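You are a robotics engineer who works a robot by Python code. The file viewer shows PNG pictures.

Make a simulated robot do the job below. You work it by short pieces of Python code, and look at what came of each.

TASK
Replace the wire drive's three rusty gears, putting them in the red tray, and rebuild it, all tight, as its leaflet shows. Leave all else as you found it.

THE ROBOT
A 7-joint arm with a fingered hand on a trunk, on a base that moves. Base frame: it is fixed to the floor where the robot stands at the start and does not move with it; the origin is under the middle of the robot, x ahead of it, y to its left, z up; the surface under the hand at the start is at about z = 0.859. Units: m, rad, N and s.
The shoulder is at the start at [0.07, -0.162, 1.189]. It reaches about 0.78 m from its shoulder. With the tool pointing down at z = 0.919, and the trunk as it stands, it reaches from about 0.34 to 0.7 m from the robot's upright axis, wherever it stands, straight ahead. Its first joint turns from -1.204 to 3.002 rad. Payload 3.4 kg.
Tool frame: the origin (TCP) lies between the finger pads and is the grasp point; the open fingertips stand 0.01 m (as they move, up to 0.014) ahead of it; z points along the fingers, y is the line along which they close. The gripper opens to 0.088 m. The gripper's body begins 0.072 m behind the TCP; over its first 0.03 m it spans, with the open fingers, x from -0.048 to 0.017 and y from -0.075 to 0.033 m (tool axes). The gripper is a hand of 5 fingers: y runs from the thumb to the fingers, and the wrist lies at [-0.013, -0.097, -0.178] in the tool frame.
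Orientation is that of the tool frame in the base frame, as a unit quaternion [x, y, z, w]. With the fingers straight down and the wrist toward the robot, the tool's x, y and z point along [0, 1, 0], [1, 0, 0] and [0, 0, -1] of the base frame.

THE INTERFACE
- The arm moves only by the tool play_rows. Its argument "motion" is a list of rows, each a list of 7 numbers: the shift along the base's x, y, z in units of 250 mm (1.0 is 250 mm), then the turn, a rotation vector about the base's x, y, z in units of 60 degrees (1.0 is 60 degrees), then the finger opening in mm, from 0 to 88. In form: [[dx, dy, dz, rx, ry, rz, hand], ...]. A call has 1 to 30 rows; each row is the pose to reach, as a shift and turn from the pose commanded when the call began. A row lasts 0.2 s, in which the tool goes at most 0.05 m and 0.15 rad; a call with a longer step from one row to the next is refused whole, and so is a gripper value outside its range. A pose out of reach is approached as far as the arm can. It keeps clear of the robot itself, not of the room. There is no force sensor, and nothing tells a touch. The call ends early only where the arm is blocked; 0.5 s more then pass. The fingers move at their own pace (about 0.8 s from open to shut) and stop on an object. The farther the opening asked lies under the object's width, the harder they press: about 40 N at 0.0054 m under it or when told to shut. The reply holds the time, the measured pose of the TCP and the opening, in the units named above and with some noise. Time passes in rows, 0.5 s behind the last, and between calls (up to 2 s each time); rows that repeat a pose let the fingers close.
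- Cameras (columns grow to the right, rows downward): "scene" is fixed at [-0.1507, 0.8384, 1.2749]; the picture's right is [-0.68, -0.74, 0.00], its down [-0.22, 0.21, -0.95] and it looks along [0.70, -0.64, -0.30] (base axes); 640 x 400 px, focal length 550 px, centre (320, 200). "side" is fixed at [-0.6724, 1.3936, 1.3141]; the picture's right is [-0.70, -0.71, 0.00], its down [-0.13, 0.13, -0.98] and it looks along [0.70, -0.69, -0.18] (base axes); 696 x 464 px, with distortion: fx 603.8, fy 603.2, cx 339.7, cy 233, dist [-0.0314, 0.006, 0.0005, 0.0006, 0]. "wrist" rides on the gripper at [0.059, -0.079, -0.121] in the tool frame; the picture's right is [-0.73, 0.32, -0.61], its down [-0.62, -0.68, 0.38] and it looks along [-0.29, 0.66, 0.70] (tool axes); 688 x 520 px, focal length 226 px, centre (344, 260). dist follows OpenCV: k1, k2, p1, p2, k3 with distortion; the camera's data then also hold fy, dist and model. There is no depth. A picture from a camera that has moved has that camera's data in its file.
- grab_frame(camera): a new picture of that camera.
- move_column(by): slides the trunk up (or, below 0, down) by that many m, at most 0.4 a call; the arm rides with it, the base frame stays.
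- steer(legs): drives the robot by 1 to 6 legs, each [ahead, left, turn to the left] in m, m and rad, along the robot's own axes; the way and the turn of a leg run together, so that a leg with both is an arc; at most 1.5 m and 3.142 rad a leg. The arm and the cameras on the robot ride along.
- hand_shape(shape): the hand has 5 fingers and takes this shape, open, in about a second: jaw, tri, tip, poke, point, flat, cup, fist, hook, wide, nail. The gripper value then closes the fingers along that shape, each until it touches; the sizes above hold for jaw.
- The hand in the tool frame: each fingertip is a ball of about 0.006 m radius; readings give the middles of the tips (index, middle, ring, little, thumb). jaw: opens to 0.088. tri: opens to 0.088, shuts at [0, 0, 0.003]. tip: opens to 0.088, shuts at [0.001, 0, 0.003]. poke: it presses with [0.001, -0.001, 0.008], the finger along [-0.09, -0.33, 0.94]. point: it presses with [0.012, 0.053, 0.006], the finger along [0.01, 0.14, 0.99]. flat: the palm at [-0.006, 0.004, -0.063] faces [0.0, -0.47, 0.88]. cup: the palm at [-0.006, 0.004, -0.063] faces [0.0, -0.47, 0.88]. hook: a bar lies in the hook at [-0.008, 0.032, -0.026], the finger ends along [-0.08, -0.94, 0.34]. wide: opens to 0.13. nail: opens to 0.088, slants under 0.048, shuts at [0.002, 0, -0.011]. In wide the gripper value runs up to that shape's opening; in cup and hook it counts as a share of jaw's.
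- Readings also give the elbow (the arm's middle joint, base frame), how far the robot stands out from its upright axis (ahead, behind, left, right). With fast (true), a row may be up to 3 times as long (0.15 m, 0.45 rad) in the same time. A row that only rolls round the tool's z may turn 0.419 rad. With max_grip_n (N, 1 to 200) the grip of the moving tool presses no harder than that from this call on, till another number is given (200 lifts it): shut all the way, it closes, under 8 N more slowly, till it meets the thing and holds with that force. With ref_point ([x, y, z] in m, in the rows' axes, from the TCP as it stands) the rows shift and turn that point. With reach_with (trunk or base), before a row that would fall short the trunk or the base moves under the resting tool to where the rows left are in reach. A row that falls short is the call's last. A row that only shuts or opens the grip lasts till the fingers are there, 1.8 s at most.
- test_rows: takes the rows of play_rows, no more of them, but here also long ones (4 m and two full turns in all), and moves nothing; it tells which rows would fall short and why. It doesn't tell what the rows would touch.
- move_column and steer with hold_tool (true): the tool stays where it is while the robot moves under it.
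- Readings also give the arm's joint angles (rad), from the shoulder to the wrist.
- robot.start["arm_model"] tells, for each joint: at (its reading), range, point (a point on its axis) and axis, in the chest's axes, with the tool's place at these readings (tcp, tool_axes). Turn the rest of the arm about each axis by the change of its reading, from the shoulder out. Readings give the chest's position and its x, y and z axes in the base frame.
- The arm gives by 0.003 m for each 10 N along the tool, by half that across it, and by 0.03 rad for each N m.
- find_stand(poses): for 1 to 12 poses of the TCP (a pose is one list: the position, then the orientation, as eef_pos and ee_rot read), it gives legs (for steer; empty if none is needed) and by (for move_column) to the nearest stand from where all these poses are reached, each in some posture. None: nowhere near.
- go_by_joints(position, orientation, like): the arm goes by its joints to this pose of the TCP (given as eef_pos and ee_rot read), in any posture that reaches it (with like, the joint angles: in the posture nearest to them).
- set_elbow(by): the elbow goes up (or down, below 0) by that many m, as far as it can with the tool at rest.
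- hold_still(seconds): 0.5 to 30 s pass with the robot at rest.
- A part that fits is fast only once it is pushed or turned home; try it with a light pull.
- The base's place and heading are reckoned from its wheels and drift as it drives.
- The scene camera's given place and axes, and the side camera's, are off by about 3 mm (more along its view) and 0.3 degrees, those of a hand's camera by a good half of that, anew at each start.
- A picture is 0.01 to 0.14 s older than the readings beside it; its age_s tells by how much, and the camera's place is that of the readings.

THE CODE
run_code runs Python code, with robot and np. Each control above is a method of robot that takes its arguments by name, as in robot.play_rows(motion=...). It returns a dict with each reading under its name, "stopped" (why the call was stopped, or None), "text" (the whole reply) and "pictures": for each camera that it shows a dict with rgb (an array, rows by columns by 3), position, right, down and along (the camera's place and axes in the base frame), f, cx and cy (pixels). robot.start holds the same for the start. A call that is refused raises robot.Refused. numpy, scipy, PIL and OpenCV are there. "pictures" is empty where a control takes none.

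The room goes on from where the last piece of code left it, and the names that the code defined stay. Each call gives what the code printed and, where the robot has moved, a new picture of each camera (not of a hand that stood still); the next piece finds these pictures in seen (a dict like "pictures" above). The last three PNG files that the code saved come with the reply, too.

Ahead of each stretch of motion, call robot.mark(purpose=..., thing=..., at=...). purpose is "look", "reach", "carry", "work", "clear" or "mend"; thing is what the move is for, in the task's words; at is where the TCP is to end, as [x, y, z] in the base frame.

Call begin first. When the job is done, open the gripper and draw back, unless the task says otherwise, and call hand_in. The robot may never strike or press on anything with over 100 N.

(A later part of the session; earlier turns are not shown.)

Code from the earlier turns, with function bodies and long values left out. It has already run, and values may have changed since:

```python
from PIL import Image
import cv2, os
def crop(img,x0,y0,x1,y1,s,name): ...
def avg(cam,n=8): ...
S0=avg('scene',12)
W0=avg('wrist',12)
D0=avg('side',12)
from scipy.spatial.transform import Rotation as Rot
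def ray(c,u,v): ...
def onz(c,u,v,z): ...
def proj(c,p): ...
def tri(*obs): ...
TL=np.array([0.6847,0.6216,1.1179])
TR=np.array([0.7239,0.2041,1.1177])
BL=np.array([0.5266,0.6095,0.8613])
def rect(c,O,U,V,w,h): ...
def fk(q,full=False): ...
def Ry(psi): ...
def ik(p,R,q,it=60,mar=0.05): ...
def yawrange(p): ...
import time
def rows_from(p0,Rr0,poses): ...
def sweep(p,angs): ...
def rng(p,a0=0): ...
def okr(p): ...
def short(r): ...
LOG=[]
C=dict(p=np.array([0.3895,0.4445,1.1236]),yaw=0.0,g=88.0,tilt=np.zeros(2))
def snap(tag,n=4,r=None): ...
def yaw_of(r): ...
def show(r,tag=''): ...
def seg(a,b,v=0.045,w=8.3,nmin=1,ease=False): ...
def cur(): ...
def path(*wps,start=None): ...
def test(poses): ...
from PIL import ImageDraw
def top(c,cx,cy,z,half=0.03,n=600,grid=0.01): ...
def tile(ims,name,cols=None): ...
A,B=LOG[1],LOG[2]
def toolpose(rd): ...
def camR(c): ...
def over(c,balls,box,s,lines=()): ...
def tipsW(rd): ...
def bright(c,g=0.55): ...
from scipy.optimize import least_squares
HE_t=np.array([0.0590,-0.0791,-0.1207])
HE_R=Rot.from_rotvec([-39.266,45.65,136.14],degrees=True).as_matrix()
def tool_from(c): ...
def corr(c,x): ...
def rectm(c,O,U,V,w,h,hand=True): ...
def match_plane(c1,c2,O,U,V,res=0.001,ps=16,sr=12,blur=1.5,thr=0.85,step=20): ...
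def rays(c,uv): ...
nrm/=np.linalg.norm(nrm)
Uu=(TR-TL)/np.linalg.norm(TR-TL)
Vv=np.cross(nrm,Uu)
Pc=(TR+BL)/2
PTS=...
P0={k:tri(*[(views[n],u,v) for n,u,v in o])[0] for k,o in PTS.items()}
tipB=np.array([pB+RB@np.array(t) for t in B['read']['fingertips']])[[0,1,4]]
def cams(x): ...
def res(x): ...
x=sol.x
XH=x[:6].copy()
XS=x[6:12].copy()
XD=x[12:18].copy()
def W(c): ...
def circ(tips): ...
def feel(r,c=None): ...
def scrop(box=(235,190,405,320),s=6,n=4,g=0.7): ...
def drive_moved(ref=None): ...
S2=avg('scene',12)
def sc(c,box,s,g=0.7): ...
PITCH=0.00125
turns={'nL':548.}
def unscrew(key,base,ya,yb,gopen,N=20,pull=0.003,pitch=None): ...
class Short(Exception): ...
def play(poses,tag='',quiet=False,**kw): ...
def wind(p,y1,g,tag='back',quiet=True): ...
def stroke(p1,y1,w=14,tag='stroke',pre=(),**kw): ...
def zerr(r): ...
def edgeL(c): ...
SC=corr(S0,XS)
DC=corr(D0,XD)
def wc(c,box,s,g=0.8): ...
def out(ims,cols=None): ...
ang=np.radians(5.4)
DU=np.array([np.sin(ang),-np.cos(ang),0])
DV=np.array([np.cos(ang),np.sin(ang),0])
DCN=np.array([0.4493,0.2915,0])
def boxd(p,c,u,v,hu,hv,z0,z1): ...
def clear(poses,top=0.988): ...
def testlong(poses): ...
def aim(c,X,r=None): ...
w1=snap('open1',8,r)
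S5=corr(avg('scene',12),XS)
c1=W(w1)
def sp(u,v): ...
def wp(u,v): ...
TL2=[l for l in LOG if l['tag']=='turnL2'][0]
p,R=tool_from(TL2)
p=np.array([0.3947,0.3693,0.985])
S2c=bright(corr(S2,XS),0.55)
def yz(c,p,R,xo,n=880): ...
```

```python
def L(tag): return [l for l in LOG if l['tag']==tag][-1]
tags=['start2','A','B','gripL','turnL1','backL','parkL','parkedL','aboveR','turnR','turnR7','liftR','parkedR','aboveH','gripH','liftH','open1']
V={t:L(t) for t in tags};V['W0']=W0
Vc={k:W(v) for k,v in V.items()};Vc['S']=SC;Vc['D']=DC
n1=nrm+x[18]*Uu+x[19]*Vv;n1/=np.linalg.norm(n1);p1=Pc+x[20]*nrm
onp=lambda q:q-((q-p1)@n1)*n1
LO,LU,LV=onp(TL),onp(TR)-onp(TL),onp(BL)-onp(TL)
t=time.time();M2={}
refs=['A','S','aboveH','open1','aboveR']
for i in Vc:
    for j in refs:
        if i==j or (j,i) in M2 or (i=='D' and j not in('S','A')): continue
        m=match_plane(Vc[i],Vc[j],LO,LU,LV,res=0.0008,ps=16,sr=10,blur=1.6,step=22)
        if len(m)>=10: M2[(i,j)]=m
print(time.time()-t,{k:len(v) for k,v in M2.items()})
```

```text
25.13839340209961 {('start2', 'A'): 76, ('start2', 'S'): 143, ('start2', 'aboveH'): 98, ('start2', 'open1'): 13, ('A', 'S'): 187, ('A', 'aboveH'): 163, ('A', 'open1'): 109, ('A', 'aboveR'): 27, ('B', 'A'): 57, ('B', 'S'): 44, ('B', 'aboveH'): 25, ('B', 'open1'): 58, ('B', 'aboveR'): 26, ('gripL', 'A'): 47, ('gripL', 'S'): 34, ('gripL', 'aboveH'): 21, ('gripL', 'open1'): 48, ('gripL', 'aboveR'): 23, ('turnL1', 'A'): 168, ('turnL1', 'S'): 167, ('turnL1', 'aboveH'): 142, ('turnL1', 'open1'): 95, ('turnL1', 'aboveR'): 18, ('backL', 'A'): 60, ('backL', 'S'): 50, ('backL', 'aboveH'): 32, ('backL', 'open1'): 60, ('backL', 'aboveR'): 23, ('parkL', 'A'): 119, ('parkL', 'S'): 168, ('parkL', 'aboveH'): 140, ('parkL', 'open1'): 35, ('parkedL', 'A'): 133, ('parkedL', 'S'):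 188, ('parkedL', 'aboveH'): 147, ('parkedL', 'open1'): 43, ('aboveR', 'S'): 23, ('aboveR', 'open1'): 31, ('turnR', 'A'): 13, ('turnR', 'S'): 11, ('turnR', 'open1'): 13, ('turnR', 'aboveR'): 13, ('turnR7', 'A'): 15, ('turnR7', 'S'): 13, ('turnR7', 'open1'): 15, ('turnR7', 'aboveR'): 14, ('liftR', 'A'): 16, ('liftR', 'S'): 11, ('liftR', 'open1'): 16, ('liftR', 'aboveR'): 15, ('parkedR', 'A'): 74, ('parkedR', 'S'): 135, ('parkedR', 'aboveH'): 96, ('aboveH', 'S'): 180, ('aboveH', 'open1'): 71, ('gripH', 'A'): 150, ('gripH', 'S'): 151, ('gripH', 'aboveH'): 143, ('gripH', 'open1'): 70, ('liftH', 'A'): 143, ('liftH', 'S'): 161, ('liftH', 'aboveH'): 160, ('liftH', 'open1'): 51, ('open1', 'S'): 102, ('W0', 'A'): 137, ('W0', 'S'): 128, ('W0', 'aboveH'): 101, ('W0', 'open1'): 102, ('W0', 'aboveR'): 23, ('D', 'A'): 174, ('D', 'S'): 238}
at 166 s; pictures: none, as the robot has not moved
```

```python
from scipy.ndimage import map_coordinates
def samp(img,uv): return map_coordinates(img,[uv[...,1]-0.5,uv[...,0]-0.5],order=3,mode='nearest')
HANDMASK=np.ones((520,688),np.uint8);cv2.fillPoly(HANDMASK,[np.array([[322,270],[345,230],[410,205],[560,255],[688,235],[688,520],[490,520],[420,368],[345,382],[296,372],[296,300]],np.int32)],0)
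def okpix(c,uv):
    h,w=c['rgb'].shape[:2];ok=(uv[:,0]>6)&(uv[:,0]<w-6)&(uv[:,1]>6)&(uv[:,1]<h-6)
    if h==520: ok&=HANDMASK[np.clip(uv[:,1].astype(int),0,519),np.clip(uv[:,0].astype(int),0,687)]>0
    return ok
def cover_edges(c,cen,a,hu,hv):
    u=np.array([np.sin(a),-np.cos(a),0]);v=np.array([np.cos(a),np.sin(a),0]);img=c['rgb'].astype(float);og=img[...,0]-img[...,2];res=[]
    for k,(n,tt,hn,ht) in enumerate([(u,v,hu,hv),(-u,v,hu,hv),(v,u,hv,hu),(-v,u,hv,hu)]):
        if (c['position']-cen)@n>hn-0.002: continue
        s=np.linspace(-ht+0.006,ht-0.006,24);X=cen+hn*n+np.outer(s,tt)
        fr=(X-c['position'])@c['along']>0.03;X=X[fr]
        if len(X)<3: continue
        uv=proj(c,X);d=proj(c,X+0.001*tt)-uv;d/=np.linalg.norm(d,axis=1)[:,None];nn=np.c_[d[:,1],-d[:,0]];nn*=np.sign(((proj(c,X+0.001*n)-uv)*nn).sum(1))[:,None]
        ok=okpix(c,uv);o=np.arange(-6,6.01,0.25);pr=samp(og,uv[:,None]+o[None,:,None]*nn[:,None]);pts=[]
        for i in np.where(ok)[0]:
            hi=pr[i,:5].mean();lo=pr[i,-5:].mean()
            if hi<70 or lo>25: continue
            j=np.where(pr[i]<(hi+lo)/2)[0][0]
            if j<5 or j>len(o)-5: continue
            off=o[j-1]+0.25*(pr[i,j-1]-(hi+lo)/2)/(pr[i,j-1]-pr[i,j]);pts.append(np.r_[uv[i]+off*nn[i],off])
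        if len(pts)>=5:
            pts=np.array(pts);pts=pts[np.abs(pts[:,2]-np.median(pts[:,2]))<1.3];res.append((k,pts[:,:2]))
    return res
for t_ in ['turnL2','turnL3','turnL4','turnL5']: V[t_]=L(t_);Vc[t_]=W(V[t_])
CE={k:cover_edges(Vc[k],np.r_[DCN[:2],0.970],ang,0.0975,0.0605) for k in Vc if k not in('liftH','open1','parkL','parkedL','parkedR','D')}
print({k:[(e,len(p)) for e,p in v] for k,v in CE.items()})
names=list(V);NV=len(names);i0=30
PT2={'nutL':PTS['nutL'],'nutR':PTS['nutR']+[('aboveR',*proj(W(L('aboveR')),np.array([0.5027,0.2164,0.987])))]}
PT2={k:[('start2' if n=='s2' else n,u,v) for n,u,v in o] for k,o in PT2.items()}
def cams2(z):
    cs={n:corr(corr(V[n],z[0:6]),z[i0+6+6*k:i0+12+6*k]) for k,n in enumerate(names)}
    cs['S']=corr(S0,z[6:12]);cs['D']=corr(D0,z[12:18]);return cs
sigv=np.concatenate([[0.003]*3+[0.003]*3 if n=='W0' else [0.0008]*3+[0.0015]*3 for n in names])
sig2=np.r_[[0.0018]*3,[0.003]*3,[0.003,0.003,0.005],[0.005]*3,[0.003,0.003,0.005],[0.005]*3,[1]*18,sigv]
def res2(z):
    cs=cams2(z);n=n1+z[18]*Uu+z[19]*Vv;p=p1+z[20]*n1;o_=[]
    for (i,j),m in M2.items():
        d=rays(cs[i],m[:,:2]);o=cs[i]['position'];X=o+d*(((p-o)@n)/(d@n))[:,None]
        e=(proj(cs[j],X)-m[:,2:])*np.linalg.norm(X-cs[j]['position'],axis=1)[:,None]/cs[j]['f']
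        o_.append((e/0.0004/np.sqrt(max(1,len(m)/15))).ravel())
    cen=np.r_[DCN[:2],0.970]+z[21:24];a=ang+z[24];hu=0.0975+z[25];hv=0.0605+z[26]
    u=np.array([np.sin(a),-np.cos(a),0]);v=np.array([np.cos(a),np.sin(a),0]);E=[(u,hu),(-u,hu),(v,hv),(-v,hv)]
    for nm,es in CE.items():
        for k,uv in es:
            d=rays(cs[nm],uv);o=cs[nm]['position'];X=o+d*((cen[2]-o[2])/d[:,2])[:,None]
            o_.append(((X-cen)@E[k][0]-E[k][1])*np.abs(d[:,2])/np.linalg.norm(d,axis=1)/0.0003/np.sqrt(len(uv)/3))
    for k,(nm,ob) in enumerate(PT2.items()):
        X=P0[nm]+z[i0+3*k:i0+3+3*k]
        for nn,uu,vv in ob: o_.append((proj(cs[nn],X)-[uu,vv])/0.6)
    o_.append(((proj(corr(B,z[:6]),tipB[:2])-proj(B,tipB[:2]))-[-1.2,2.4]).ravel()/1.5)
    o_.append(((proj(cs['S'],tipB)-proj(S0,tipB))-[-0.3,-1.0]).ravel()/1.0)
    o_.append(z/sig2);return np.concatenate(o_)
z0=np.zeros(len(sig2));z0[:6]=XH;z0[6:12]=XS;z0[12:18]=XD
t=time.time();sol=least_squares(res2,z0,x_scale=0.002,loss='soft_l1',max_nfev=12);z=sol.x
sd=np.sqrt(np.diag(np.linalg.inv(sol.jac.T@sol.jac)))
print(time.time()-t,sol.cost,len(sol.fun));print('he',z[:6]*1000,sd[:6]*1000);print('S',z[6:12]*1000);print('D',z[12:18]*1000)
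print('cover',np.r_[DCN[:2],0.970]+z[21:24],sd[21:24]*1000,np.degrees(ang+z[24]),0.0975+z[25],0.0605+z[26])
for k,nm in enumerate(PT2): print(nm,P0[nm]+z[i0+3*k:i0+3+3*k],sd[i0+3*k:i0+3+3*k]*1000)
for k,n in enumerate(names): print(n,np.round(camR(V[n])@z[i0+6+6*k:i0+9+6*k]*1000,1),np.round(z[i0+9+6*k:i0+12+6*k]*1000,1))
```

```text
{'start2': [], 'A': [(2, 16)], 'B': [(2, 18)], 'gripL': [(2, 15)], 'turnL1': [], 'backL': [(2, 15)], 'aboveR': [(3, 12)], 'turnR': [(3, 24)], 'turnR7': [(3, 24)], 'liftR': [(3, 24)], 'aboveH': [(1, 24), (2, 10)], 'gripH': [(1, 23), (2, 5)], 'W0': [(1, 8), (2, 14)], 'S': [(0, 11), (2, 15)], 'turnL2': [(1, 14), (2, 10), (3, 19)], 'turnL3': [(1, 8), (2, 8), (3, 19)], 'turnL4': [(1, 16), (2, 16), (3, 17)], 'turnL5': [(1, 7), (2, 9), (3, 16)]}
28.64882183074951 190.9777193986168 12205
he [ 0.91   -2.4171  1.858   0.4055  1.3278 -0.2279] [0.4539 0.3856 0.6122 0.9553 0.7694 1.0812]
S [-0.4796  0.8708  0.1076 -1.1753  1.8142  3.4352]
D [-0.6322  0.2247 -2.2638 -2.8599  2.221  -2.1216]
cover [0.4497 0.2901 0.9704] [0.2665 0.5232 0.742 ] 5.767193543660186 0.09861761676898986 0.05975189868522906
nutL [0.3971 0.366  0.9858] [0.4452 0.6331 1.1344]
nutR [0.5025 0.2161 0.9871] [0.5485 0.598  0.9901]
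start2 [-0.2 -0.6  0. ] [-0.8  0.8 -2.1]
A [-0.6  1.6  0.6] [ 0.4 -0.  -1.1]
B [ 0.1  0.2 -0.2] [-0.4 -0.3 -0.1]
gripL [-0.1 -1.1  0.6] [-0.4 -0.3  0.8]
turnL1 [-0.6 -0.5 -0.1] [-0.1  0.6  2.6]
backL [1.  0.6 0.6] [ 1.8 -0.2  0.2]
parkL [-0.7 -0.5  0.6] [0.6 1.1 0.4]
parkedL [0.3 0.2 0.4] [0.3 0.1 1.2]
aboveR [-0.5  0.1 -0.9] [-0.  -0.9 -0.4]
turnR [-0.   0.5 -0.3] [0.2 1.3 0.9]
turnR7 [ 0.2  0.3 -0.2] [-0.3  0.   0.1]
liftR [-0.6  0.4 -0.3] [ 0.4 -0.2 -0. ]
parkedR [ 0.   0.1 -0.3] [ 0.2 -0.4 -0.7]
aboveH [0.1 0.  0. ] [-0.5  0.1 -0.5]
gripH [ 0.7  0.7 -0.1] [-0.4 -1.2 -1. ]
liftH [ 0.3 -0.  -0.4] [-0.2 -0.6 -0.3]
open1 [ 0.4 -0.5 -0.2] [0.2 0.5 0.8]
W0 [-0.5  1.   1.1] [-0.5  1.4 -0.6]
turnL2 [ 0.9 -0.3 -0.1] [-0.1 -0.3  0.2]
turnL3 [ 0.2 -0.9  1.5] [0.2 0.2 0.4]
turnL4 [-0.5  0.2 -0.8] [-0.3 -0.1 -0.6]
turnL5 [-0.5 -0.4  1.4] [ 0.4  0.3 -0.1]
at 166 s; pictures: none, as the robot has not moved
```

```python
XH=z[:6].copy();XS=z[6:12].copy();XD=z[12:18].copy();REF=cams2(z);SC=REF['S'];DC=REF['D']
nL_=n1+z[18]*Uu+z[19]*Vv;nL_/=np.linalg.norm(nL_);pL_=p1+z[20]*n1
onp=lambda q:q-((q-pL_)@nL_)*nL_
LO,LU,LV=onp(TL),onp(TR)-onp(TL),onp(BL)-onp(TL)
ang=np.radians(5.77);DU=np.array([np.sin(ang),-np.cos(ang),0]);DV=np.array([np.cos(ang),np.sin(ang),0]);DCN=np.array([0.4498,0.2908,0])
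def uvz(p): return np.round([(p-DCN)@DU*1000,(p-DCN)@DV*1000,p[2]*1000],1)
def xyz(u,v,z): return DCN+DU*u/1000+DV*v/1000+[0,0,z/1000]
def refine(w,verbose=True):
    """camera pose from the leaflet, with the reading as prior; also gives the TCP"""
    c=W(w);Xs=[];Us=[]
    for j in('A','aboveH','open1','aboveR','turnL1'):
        m=match_plane(REF[j],c,LO,LU,LV,res=0.0008,ps=16,sr=8,blur=1.6,step=24)
        if len(m)>=8:
            d=rays(REF[j],m[:,:2]);o=REF[j]['position'];Xs.append(o+d*(((pL_-o)@nL_)/(d@nL_))[:,None]);Us.append(m[:,2:])
    e=np.zeros(6);n=0
    if Xs:
        X=np.vstack(Xs);U=np.vstack(Us);n=len(X);wt=np.linalg.norm(X-c['position'],axis=1)[:,None]/c['f']/0.0003/np.sqrt(max(1,n/40))
        e=least_squares(lambda e:np.r_[((proj(corr(c,e),X)-U)*wt).ravel(),e/([0.0007]*3+[0.0012]*3)],np.zeros(6),x_scale=0.001,loss='soft_l1').x
    c=corr(c,e);set_tcp(c)
    if verbose: print('   refine',n,np.round(camR(c)@e[:3]*1000,1),np.round(e[3:]*1000,1),'tcp',c['tcp'],'cmd err',np.round((c['tcp']-w['cmd'][0])*1000,1))
    return c
def set_tcp(c):
    Rn=camR(c)@Rot.from_rotvec(XH[3:]).as_matrix().T;pn=c['position']-Rn@XH[:3]
    c['Rt']=Rn@HE_R.T;c['tcp']=pn-c['Rt']@HE_t;return c
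for k in REF:
    if k not in('S','D'): set_tcp(REF[k])
kR=np.array([0.4265,0.2565,0.960])
ps=path((kR+[0,0,0.035],-80,40));print(clear(ps),test(ps))
r=play(ps,'above knobR');w2=snap('aboveKR',8,r);c2=refine(w2);c1=REF['open1']
out(sc(c2,(150,190,390,470),4.5,0.8))
```

```text
{'drive': 0.024, 'tray': 0.328, 'leaf': 0.17} None
above knobR t=168.3 pos=[0.4248 0.2583 0.9947] err(mm)=[-1.7  1.8 -0.3] yaw=-80.0/-80.0 tilt=[ 0.03 -0.34] w=40.3 stop=None
    tips [[6.3, 25.3, 3.8], [-6.5, 26.5, 2.8], [-0.7, -26.6, 1.6]] q [2.253, 0.159, -2.478, 2.025, 1.812, -1.297, 2.845] trunk 0.266
   refine 47 [-0.7 -0.1 -0.2] [-0.4  0.4 -1.1] tcp [0.4254 0.2575 0.9938] cmd err [-1.1  1.  -1.2]
at 168 s; pictures: scene, wrist, side, o17.png
```

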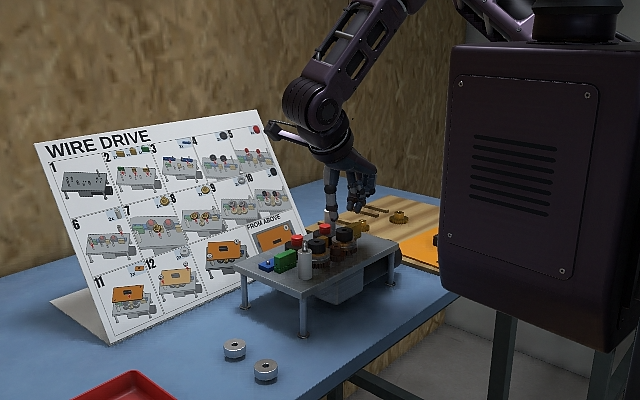

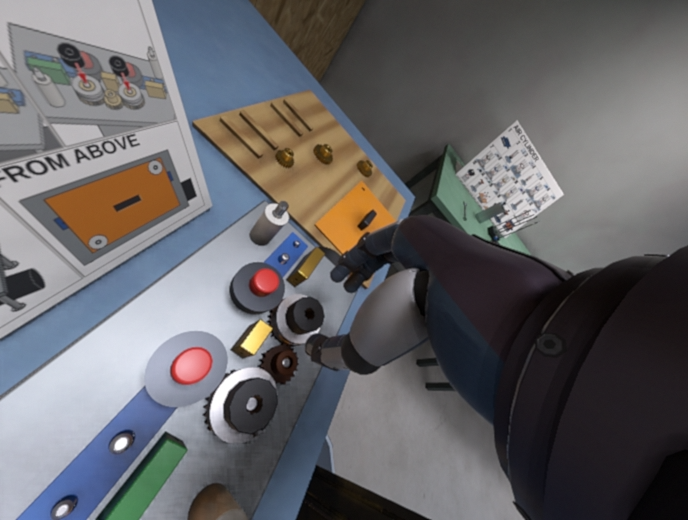

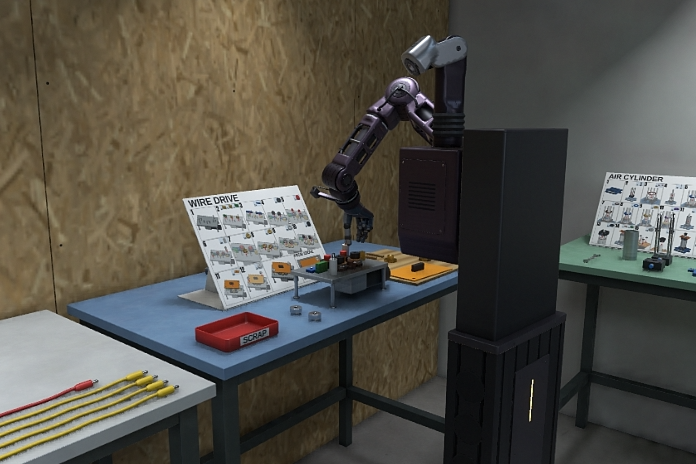

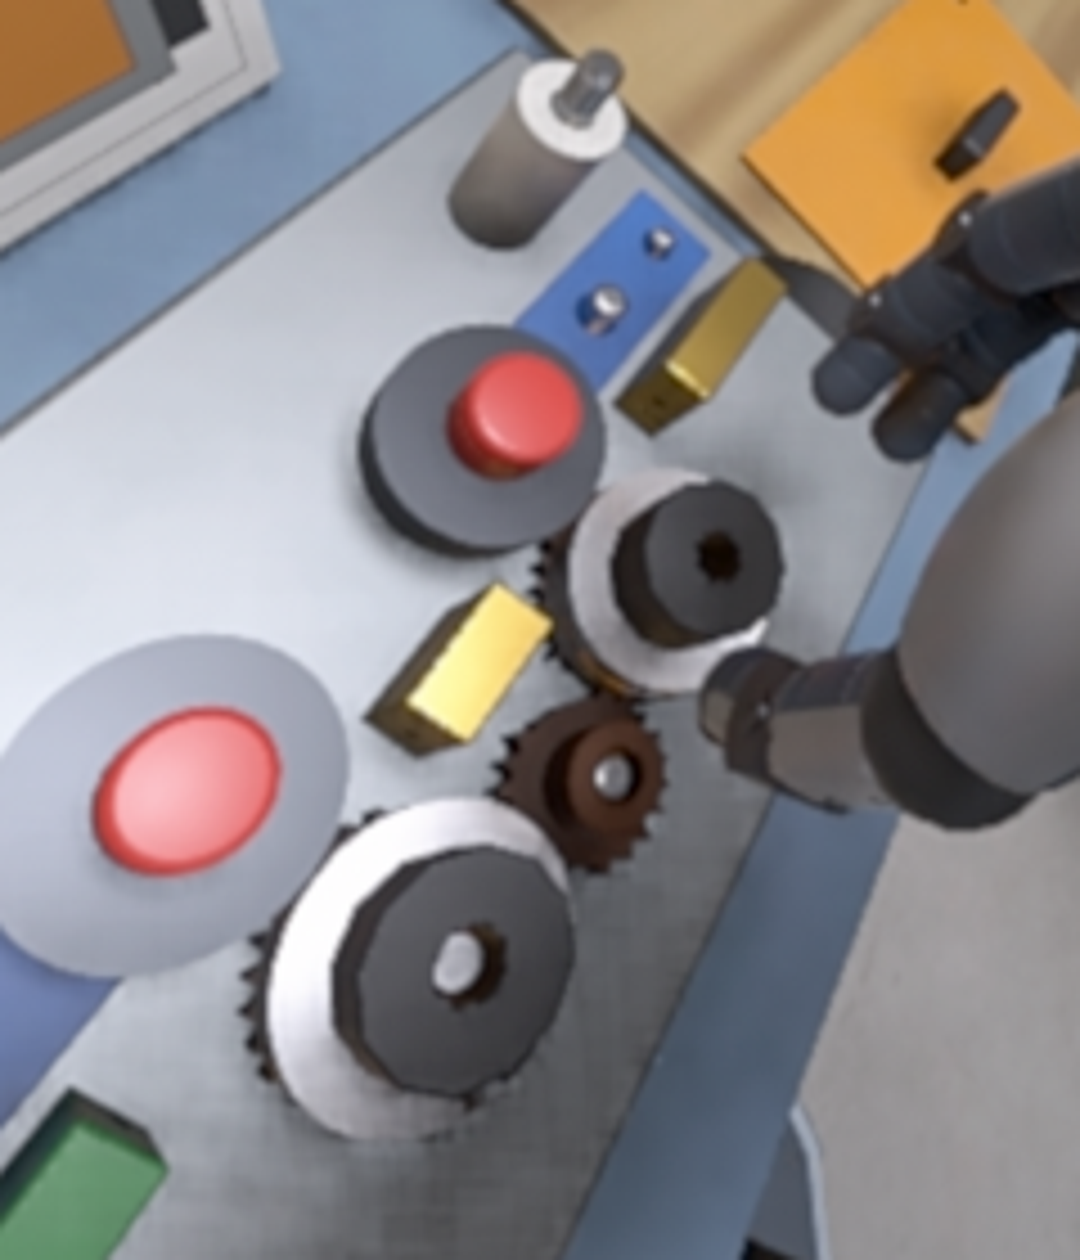

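```python
S5=dict(SC,rgb=S5['rgb'])
def sp(u,v): return (S5,255+u/14,195+v/14)
def wp(u,v): return (c1,10+u/5.5,200+v/5.5)
def wq(u,v): return (c2,150+u/4.5,190+v/4.5)
F=dict(knobL=((862,652),(383,508),(473,966)),knobR=((1250,492),(1073,643),(718,556)),pin=((1130,720),(727,690),(617,776)),capL=((590,592),(597,200),(188,790)),capR=((982,428),(1168,371),(524,406)),studR=((1050,97),(1550,265),(602,68)),spacerR=((1050,213),(1513,298),(572,108)),
 shaftL=(None,(394,517),(458,962)),shaftP=(None,(726,692),(613,776)),guideFL=(None,(724,464),(466,741)),guideFR=(None,(920,512),(551,625)),guideBL=(None,(768,387),(407,701)),guideFLbase=(None,(724,515),(416,759)),
 brassFL=(None,(1303,598),(705,397)),greenFR=((578,775),(108,324),(167,1166)),pin1R=(None,(1380,483),(609,298)),pin2R=(None,(1500,521),(660,239)),plateBR=(None,(1613,346),(517,48)))
G={}
for n,(a,b,c) in F.items():
    o=[wp(*b),wq(*c)]+([sp(*a)] if a else [])
    p,e=tri(*o);p2,_=tri(*o[:2]);G[n]=p;print(n,p,'uv',uvz(p),'wrist only',uvz(p2),[x_.tolist() for x_ in e])
out([top(c1,0.4265,0.2565,0.961,0.03),top(c2,0.4265,0.2565,0.961,0.03),top(c2,0.42,0.322,0.961,0.03)])
```

```text
knobL [0.4209 0.3211 0.9611] uv [-33.1 -25.7 961.1] wrist only [-33.1 -25.9 960. ] [[-0.1, -0.8], [0.4, -0.1], [0.1, 0.1]]
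knobR [0.4275 0.2555 0.9606] uv [ 32.8 -25.7 960.6] wrist only [ 33.  -25.8 959.9] [[0.3, -0.5], [0.2, 0.3], [0.0, 0.1]]
pin [0.4144 0.2874 0.9455] uv [ -0.2 -35.5 945.5] wrist only [ -0.2 -35.7 944.1] [[0.0, -0.6], [0.7, -0.1], [-0.1, 0.1]]
capL [0.4619 0.3256 0.9575] uv [-33.4  15.6 957.5] wrist only [-33.6  15.8 957.1] [[0.2, 0.1], [0.7, 0.0], [-0.3, -0.0]]
capR [0.4685 0.2598 0.9584] uv [ 32.7  15.5 958.4] wrist only [ 32.6  15.8 958.1] [[0.2, 0.1], [0.5, 0.1], [-0.3, 0.0]]
studR [0.5019 0.2166 0.9812] uv [ 79.   44.4 981.2] wrist only [ 79.9  45.1 979.3] [[-0.0, -0.6], [1.1, -0.1], [-0.1, 0.4]]
spacerR [0.5021 0.2163 0.9665] uv [ 79.4  44.6 966.5] wrist only [ 79.6  44.8 966.1] [[0.3, -0.3], [0.2, 0.5], [-0.1, 0.0]]
shaftL [0.4212 0.3212 0.9551] uv [-33.2 -25.4 955.1] wrist only [-33.2 -25.4 955.1] [[0.1, 0.0], [-0.0, 0.0]]
shaftP [0.4143 0.2874 0.9426] uv [ -0.2 -35.6 942.6] wrist only [ -0.2 -35.6 942.6] [[0.2, -0.1], [-0.0, 0.2]]
guideFL [0.4385 0.3001 0.9503] uv [-10.4 -10.3 950.3] wrist only [-10.4 -10.3 950.3] [[0.4, -0.1], [-0.0, 0.3]]
guideFR [0.4402 0.2791 0.9497] uv [ 10.7 -10.7 949.7] wrist only [ 10.7 -10.7 949.7] [[-0.2, 0.1], [-0.0, -0.2]]
guideBL [0.4492 0.3013 0.9506] uv [-10.5   0.4 950.6] wrist only [-10.5   0.4 950.6] [[-0.2, 0.1], [0.0, -0.2]]
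guideFLbase [0.4384 0.3007 0.9264] uv [-11.  -10.4 926.4] wrist only [-11.  -10.4 926.4] [[-0.1, 0.0], [-0.0, -0.1]]
brassFL [0.446  0.2278 0.9499] uv [ 62.3 -10.1 949.9] wrist only [ 62.3 -10.1 949.9] [[0.6, -0.3], [-0.1, 0.6]]
greenFR [0.4331 0.3515 0.9516] uv [-62.1 -10.5 951.6] wrist only [-62.6 -10.4 949.8] [[0.5, -0.9], [1.3, 0.1], [-0.1, 0.1]]
pin1R [0.4727 0.2206 0.9394] uv [ 72.1  15.7 939.4] wrist only [ 72.1  15.7 939.4] [[0.4, -0.2], [-0.1, 0.5]]
pin2R [0.4754 0.197  0.9357] uv [ 95.9  16.  935.7] wrist only [ 95.9  16.  935.7] [[-0.1, 0.1], [-0.0, -0.1]]
plateBR [0.5298 0.1795 0.9234] uv [118.8  68.4 923.4] wrist only [118.8  68.4 923.4] [[0.0, -0.0], [-0.0, 0.1]]
at 168 s; pictures: o18.png
```

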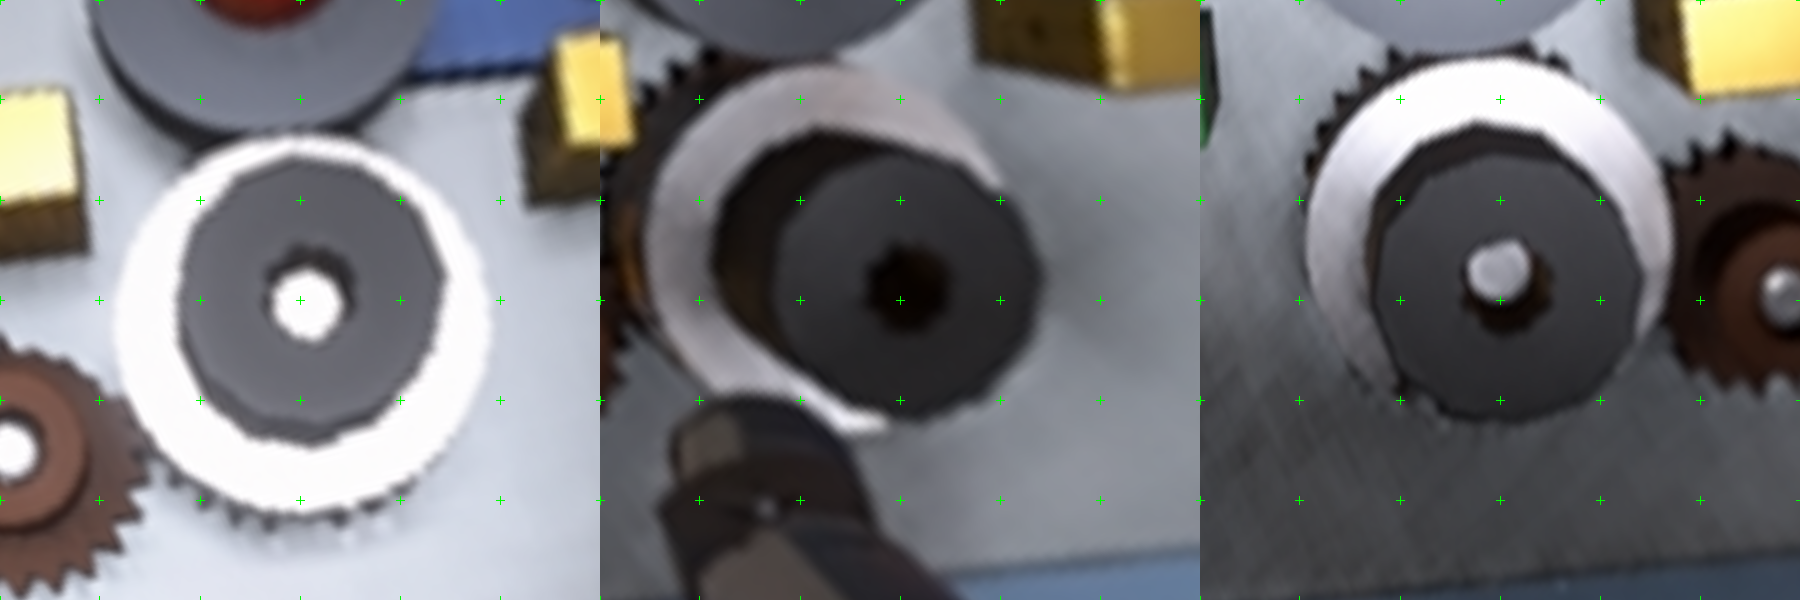

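```python
def aim2(c,X): return C['p']+(np.array(X)-c['tcp'])
KR=xyz(33,-25.7,959);KL=xyz(-33,-25.7,959);print(KR,KL)
kR=aim2(c2,KR);print(kR)
r=play(path((kR+[0,0,0.012],-77,38),(kR,-75,38,0.008)),'down');w=snap('downKR',4,r);c=refine(w)
out([over(c,[],(260,240,400,380),5),scrop((305,190,375,260),10)])
```

```text
[0.4275 0.2554 0.959 ] [0.4209 0.321  0.959 ]
[0.4286 0.2544 0.9602]
down t=169.4 pos=[0.4274 0.2554 0.9592] err(mm)=[-1.2  1.  -1. ] yaw=-74.8/-75.0 tilt=[ 0.16 -0.33] w=37.4 stop=None
    tips [[6.3, 25.3, 3.8], [-7.2, 24.7, 2.5], [0.2, -26.3, 2.4]] q [2.176, 0.147, -2.519, 2.046, 1.679, -1.234, 2.875] trunk 0.266
   refine 44 [-0.1 -0.6  0.6] [-0.2 -0.2 -0.2] tcp [0.4274 0.2556 0.9601] cmd err [-1.2  1.2 -0.1]
at 169 s; pictures: scene, wrist, side, o19.png
```

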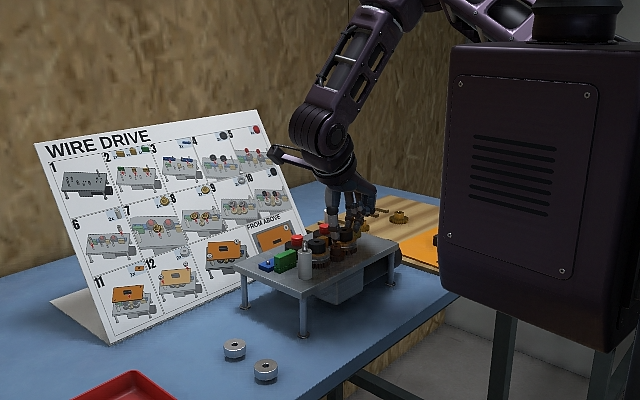

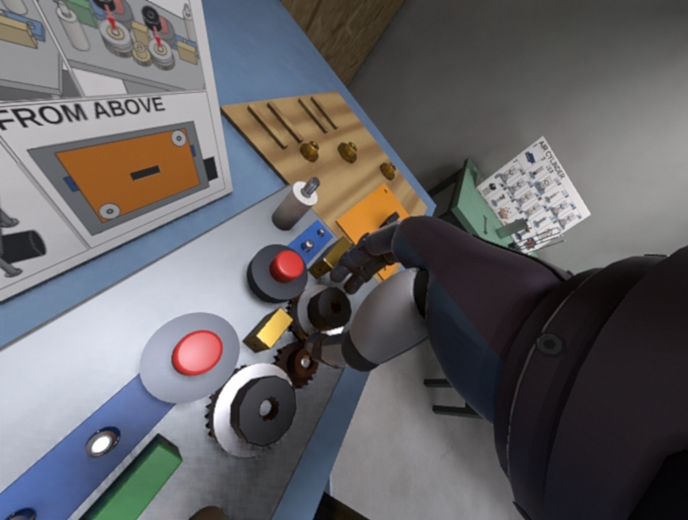

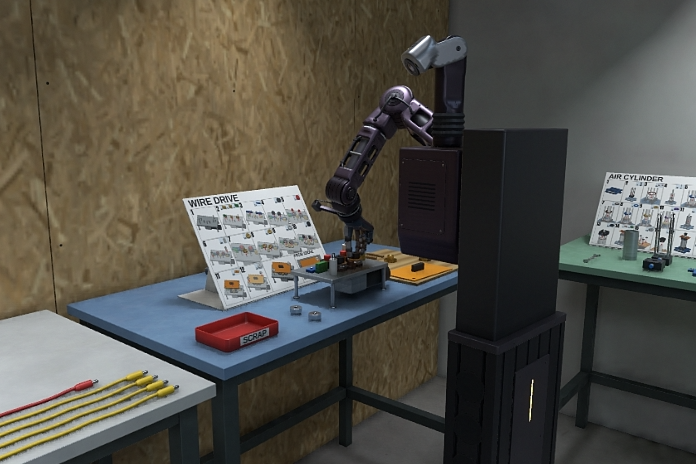

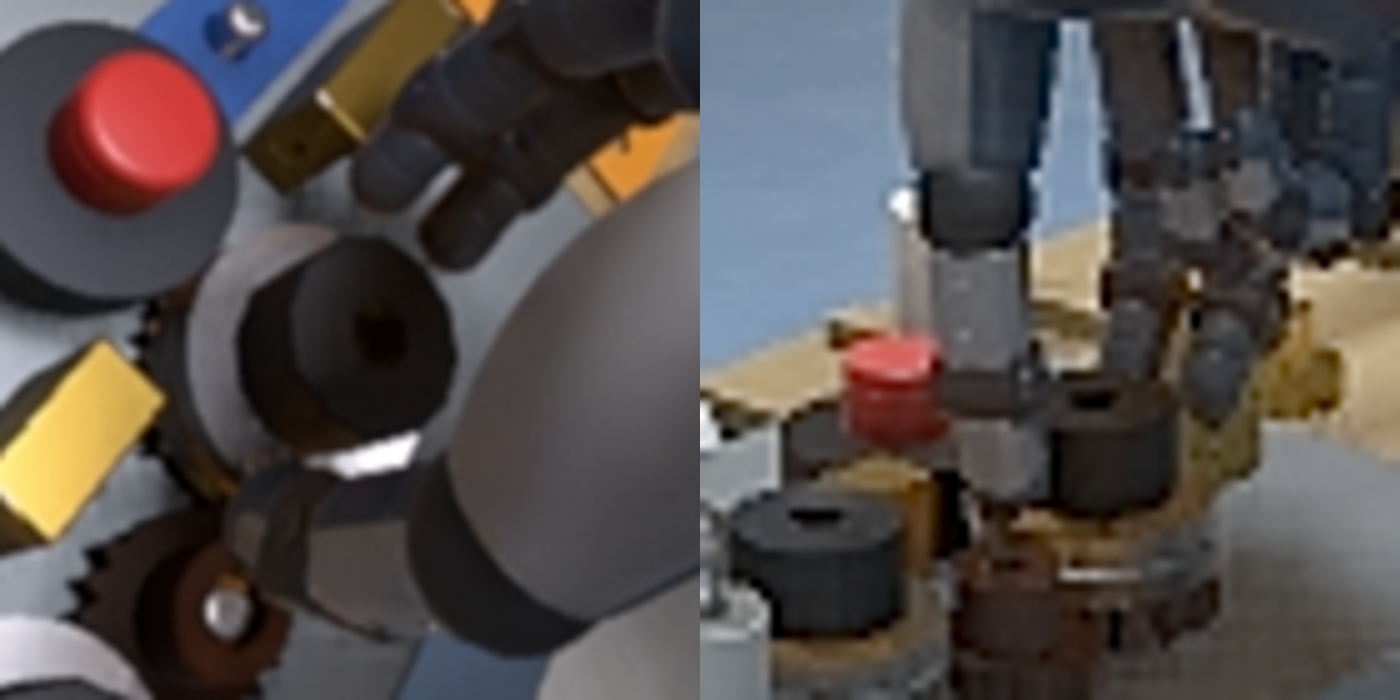

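```python
robot.mark(purpose="work",thing="unscrew right black knob",at=list(KR))
r=stroke(kR+[0,0,0.0015],5,w=12,pre=[(kR,-75,0)],max_grip_n=22);feel(r);w=snap('turnKR1',4,r);c=refine(w);drive_moved()
out([over(c,[],(260,240,400,380),5),scrop((305,190,375,260),10)])
```

```text
stroke t=172.2 pos=[0.4274 0.2545 0.9603] err(mm)=[-1.2  0.1 -1.4] yaw=4.9/5.0 tilt=[ 0.41 -0.06] w=18.3 stop=None
    tips [[6.2, 15.0, 3.0], [-7.9, 15.4, 2.8], [-0.4, -16.1, 1.4]] q [2.07, 0.759, -2.388, 2.382, 0.742, -1.033, 1.819] trunk 0.266
   felt centre tool(mm) [-1.27  0.34] dia 20.9 world [0.4278 0.2533 0.9579]
   refine 393 [-0.  -0.   0.5] [-0.1 -1.1 -0.3] tcp [0.4278 0.2549 0.9599] cmd err [-0.8  0.5 -1.8]
   drive shift px [(0.01, 0.04, 0.95), (0.13, -0.12, 0.88), (0.12, 0.02, 0.68), (-0.06, 0.07, 0.97)]
at 172 s; pictures: scene, wrist, side, o20.png
```

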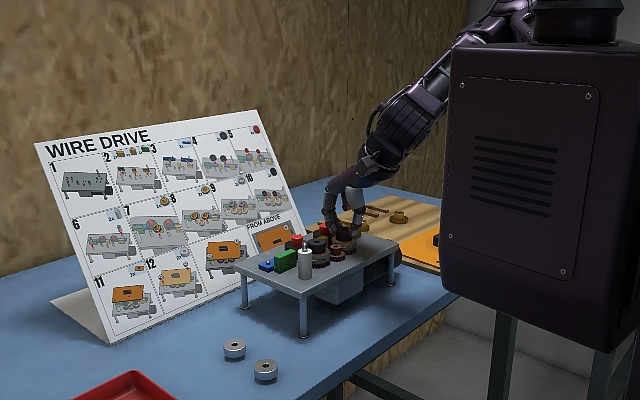

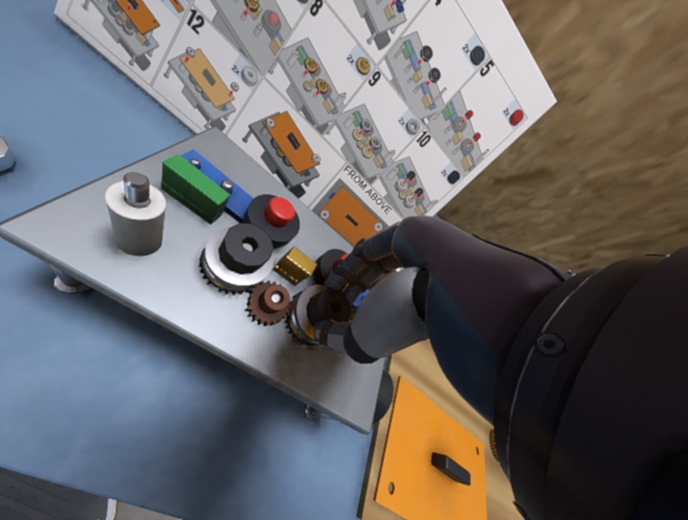

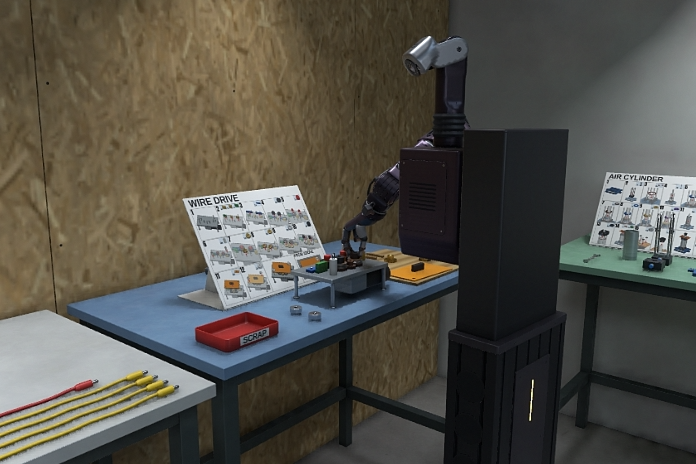

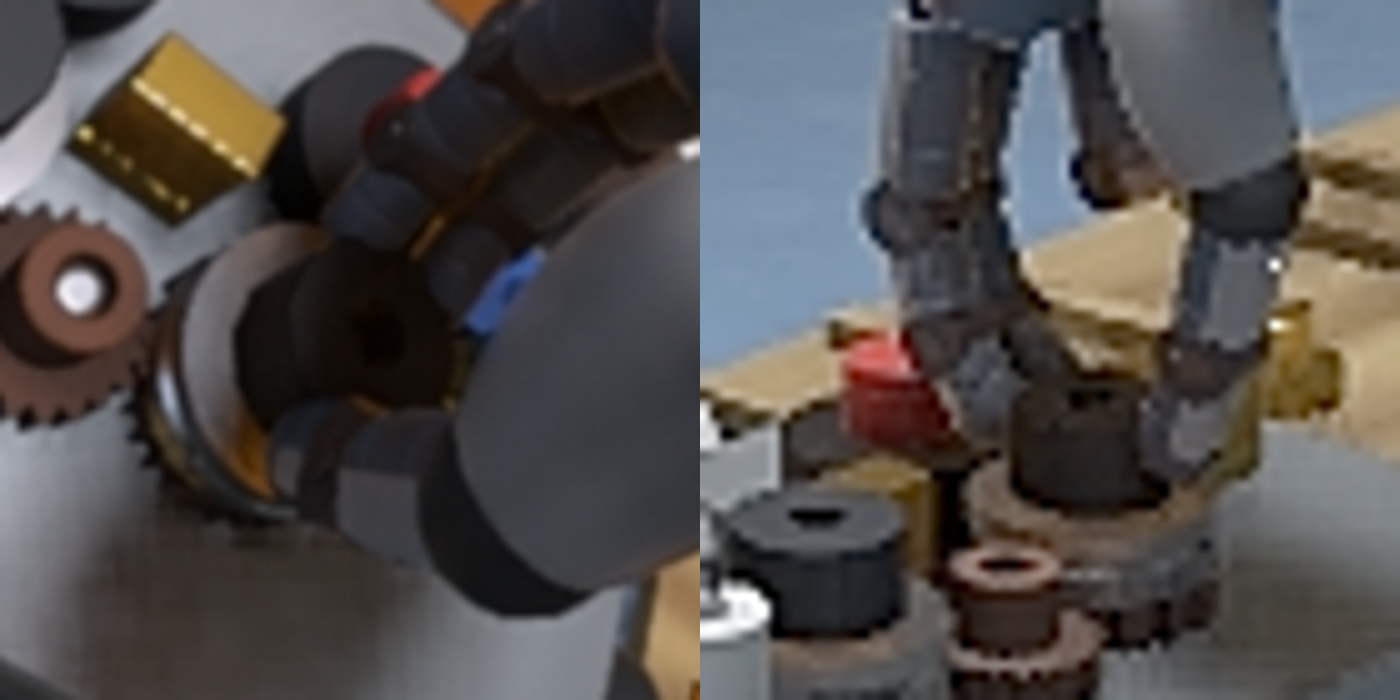

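```python
print(test([(kR,y,0) for y in range(5,240,8)]))
r=stroke(kR+[-0.0008,0.0005,0.0022],190);feel(r);w=snap('turnKR2',4,r);drive_moved();turns['kR']=265.
out([over(W(w),[],(260,240,400,380),4),sc(S5,(322,210,366,254),12.7),scrop((322,210,366,254),12.7)])
```

```text
row 29, 30 (row 29: joint 3, 6, 7 at its end (1 is at the shoulder); short by 0.001 m and 0.07 rad; another posture of the arm reaches the last pose; with reach_with the robot looks for a place from which the rows are in reach)
stroke t=175.5 pos=[0.4273 0.2568 0.9611] err(mm)=[-0.5  1.9 -1.3] yaw=189.7/190.0 tilt=[-0.12 -0.5 ] w=16.9 stop=None
    tips [[6.5, 14.6, 2.9], [-8.9, 12.3, 2.7], [1.3, -16.4, 2.0]] q [2.026, 0.244, -2.56, 1.503, 2.601, -1.412, -2.714] trunk 0.266
   felt centre tool(mm) [ 0.87 -0.39] dia 20.0 world [0.4278 0.256  0.9586]
   drive shift px [(0.01, 0.05, 0.95), (0.13, -0.11, 0.88), (0.04, 0.04, 0.65), (-0.09, 0.22, 0.79)]
at 175 s; pictures: scene, wrist, side, o21.png
```

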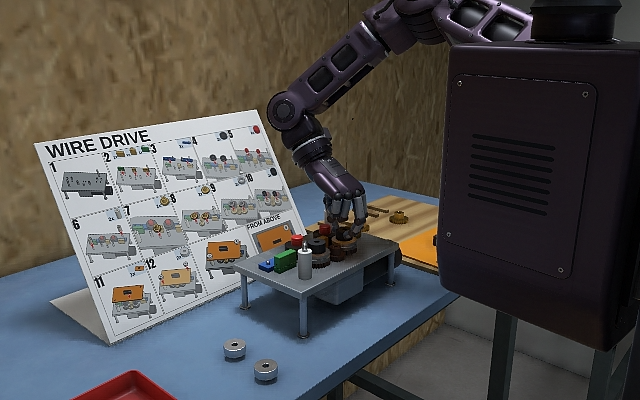

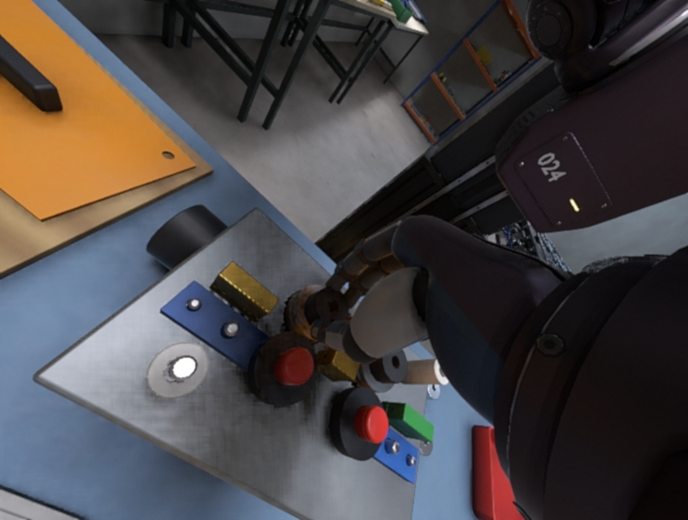

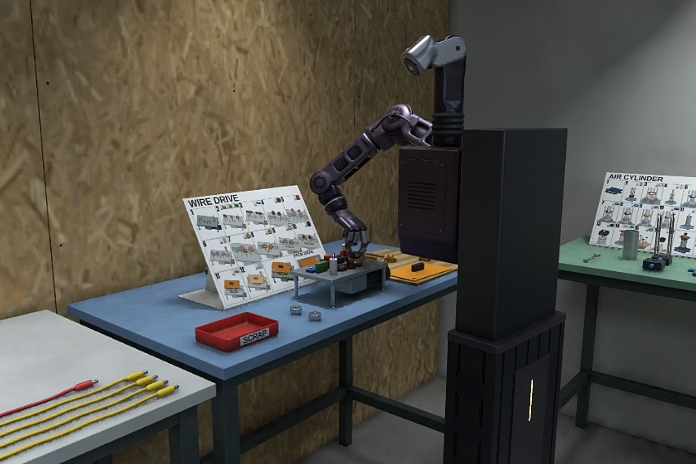

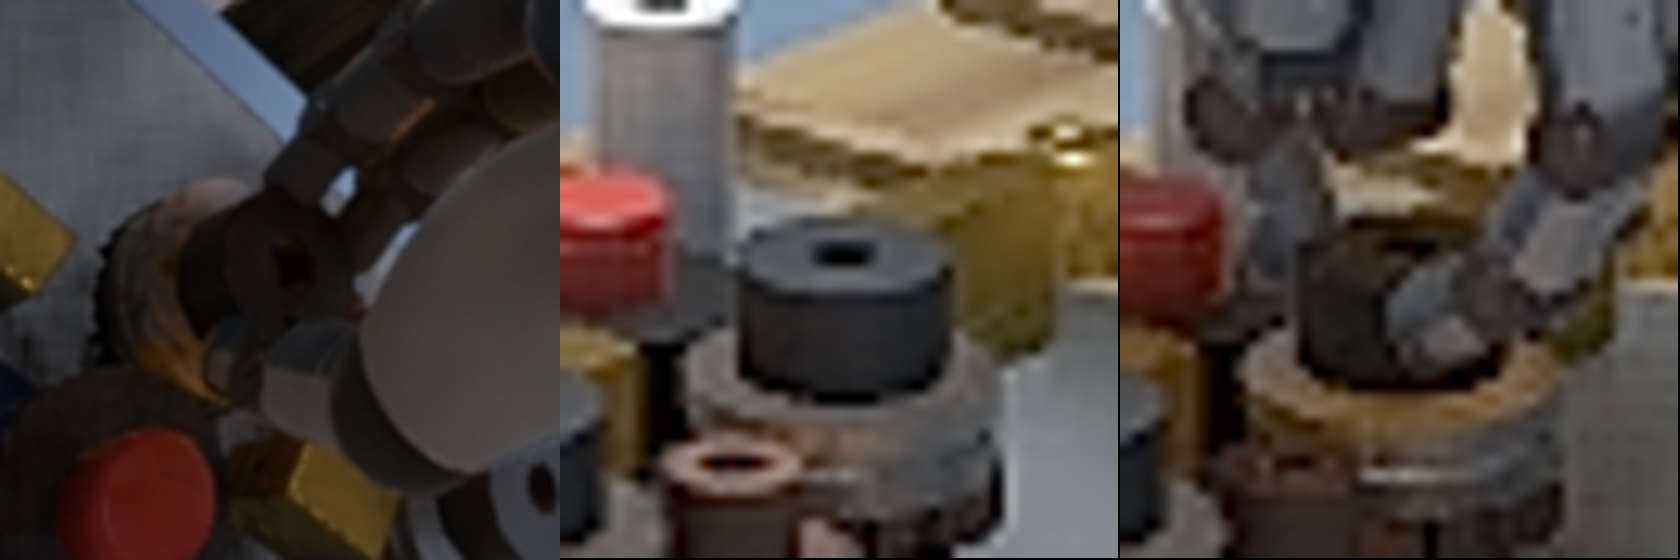

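```python
def wind2(p,y1,g,lift=0.010,tag='back'):
    y0=C['yaw'];s=np.sign(y1-y0);pu=p+[0,0,lift]
    for w in(20,17,14,12):
        ps=[(C['p'],y0,g),(pu,y0+s*8,g)]+path((pu,y1-s*12,g,1,w),start=(pu,y0+s*8,g))+[(p+[0,0,0.003],y1-s*4,g),(p,y1,g)]
        t=test(ps)
        if not t: return play(ps,tag,quiet=True)
        print('wind test',w,t)
    raise Short('wind')
def unscrew2(key,base,ya,yb,gopen=36,N=20,pull=0.001,lift=0.010,end=(0,0)):
    p=base+[0,0,PITCH*turns[key]/360]
    wind2(p,ya,gopen,lift)
    turns[key]+=yb-ya
    r=stroke(base+[end[0],end[1],PITCH*turns[key]/360+pull],yb,pre=[(p,ya,0)],max_grip_n=N,tag=f'{key} {turns[key]}');feel(r);return r
ims=[sc(S5,(322,210,366,254),12.7)]
for k in range(2):
    r=unscrew2('kR',kR+[0,0,-0.0003],-75,205,pull=0.0015 if k==0 else 0.003,end=(-0.0008,0));ims.append(scrop((322,210,366,254),12.7))
drive_moved();out(ims)
```

```text
SHORT/STOPPED kR 545.0 None time: 185.5
eef_pos: [0.4265, 0.2557, 0.9621]
ee_rot: [0.827, -0.561, 0.004, -0.005]
width: 0.019
shape: tri
fingertips: [[0.0073, 0.0154, 0.0029], [-0.01, 0.0138, 0.0032], [-0.0215, -0.0035, -0.0555], [-0.031, -0.0048, -0.0593], [0.002, -0.0168, 0.0019]]
joint angles: [2.047, 0.206, -2.562, 1.548, 2.51, -1.412, -2.822]
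elbow: [0.3547, 0.1717, 1.306]
out of reach, approached as far as the arm can: row 21 (row 21: joint 3, 6 at its end (1 is at the shoulder); short by 0.003 m and 0.07 rad)
joints allow a turn about the tool's z of: [2.094, -0.349]
trunk travel left (down, up): [-0.674, 0.266]
robot x, y, heading: [-0.0012, 0.3815, 0.002]
stands out: [0.572, 0.261, 0.261, 0.28]
chest position: [0.0009, 0.3801, 1.188]
chest axes: [[1.0, -0.0012, -0.0022], [0.0012, 1.0, 0.0009], [0.0022, -0.0009, 1.0]]
Traceback (most recent call last):
  File "code59", line 17, in <module>
    r=unscrew2('kR',kR+[0,0,-0.0003],-75,205,pull=0.0015 if k==0 else 0.003,end=(-0.0008,0));ims.append(scrop((322,210,366,254),12.7))
  File "code59", line 14, in unscrew2
    r=stroke(base+[end[0],end[1],PITCH*turns[key]/360+pull],yb,pre=[(p,ya,0)],max_grip_n=N,tag=f'{key} {turns[key]}');feel(r);return r
  File "code28", line 14, in stroke
    if not t: return play(ps,tag,**kw)
                     ~~~~^^^^^^^^^^^^^
  File "code27", line 16, in play
    raise Short(tag)
Short: kR 545.0
at 186 s; pictures: scene, wrist, side
```

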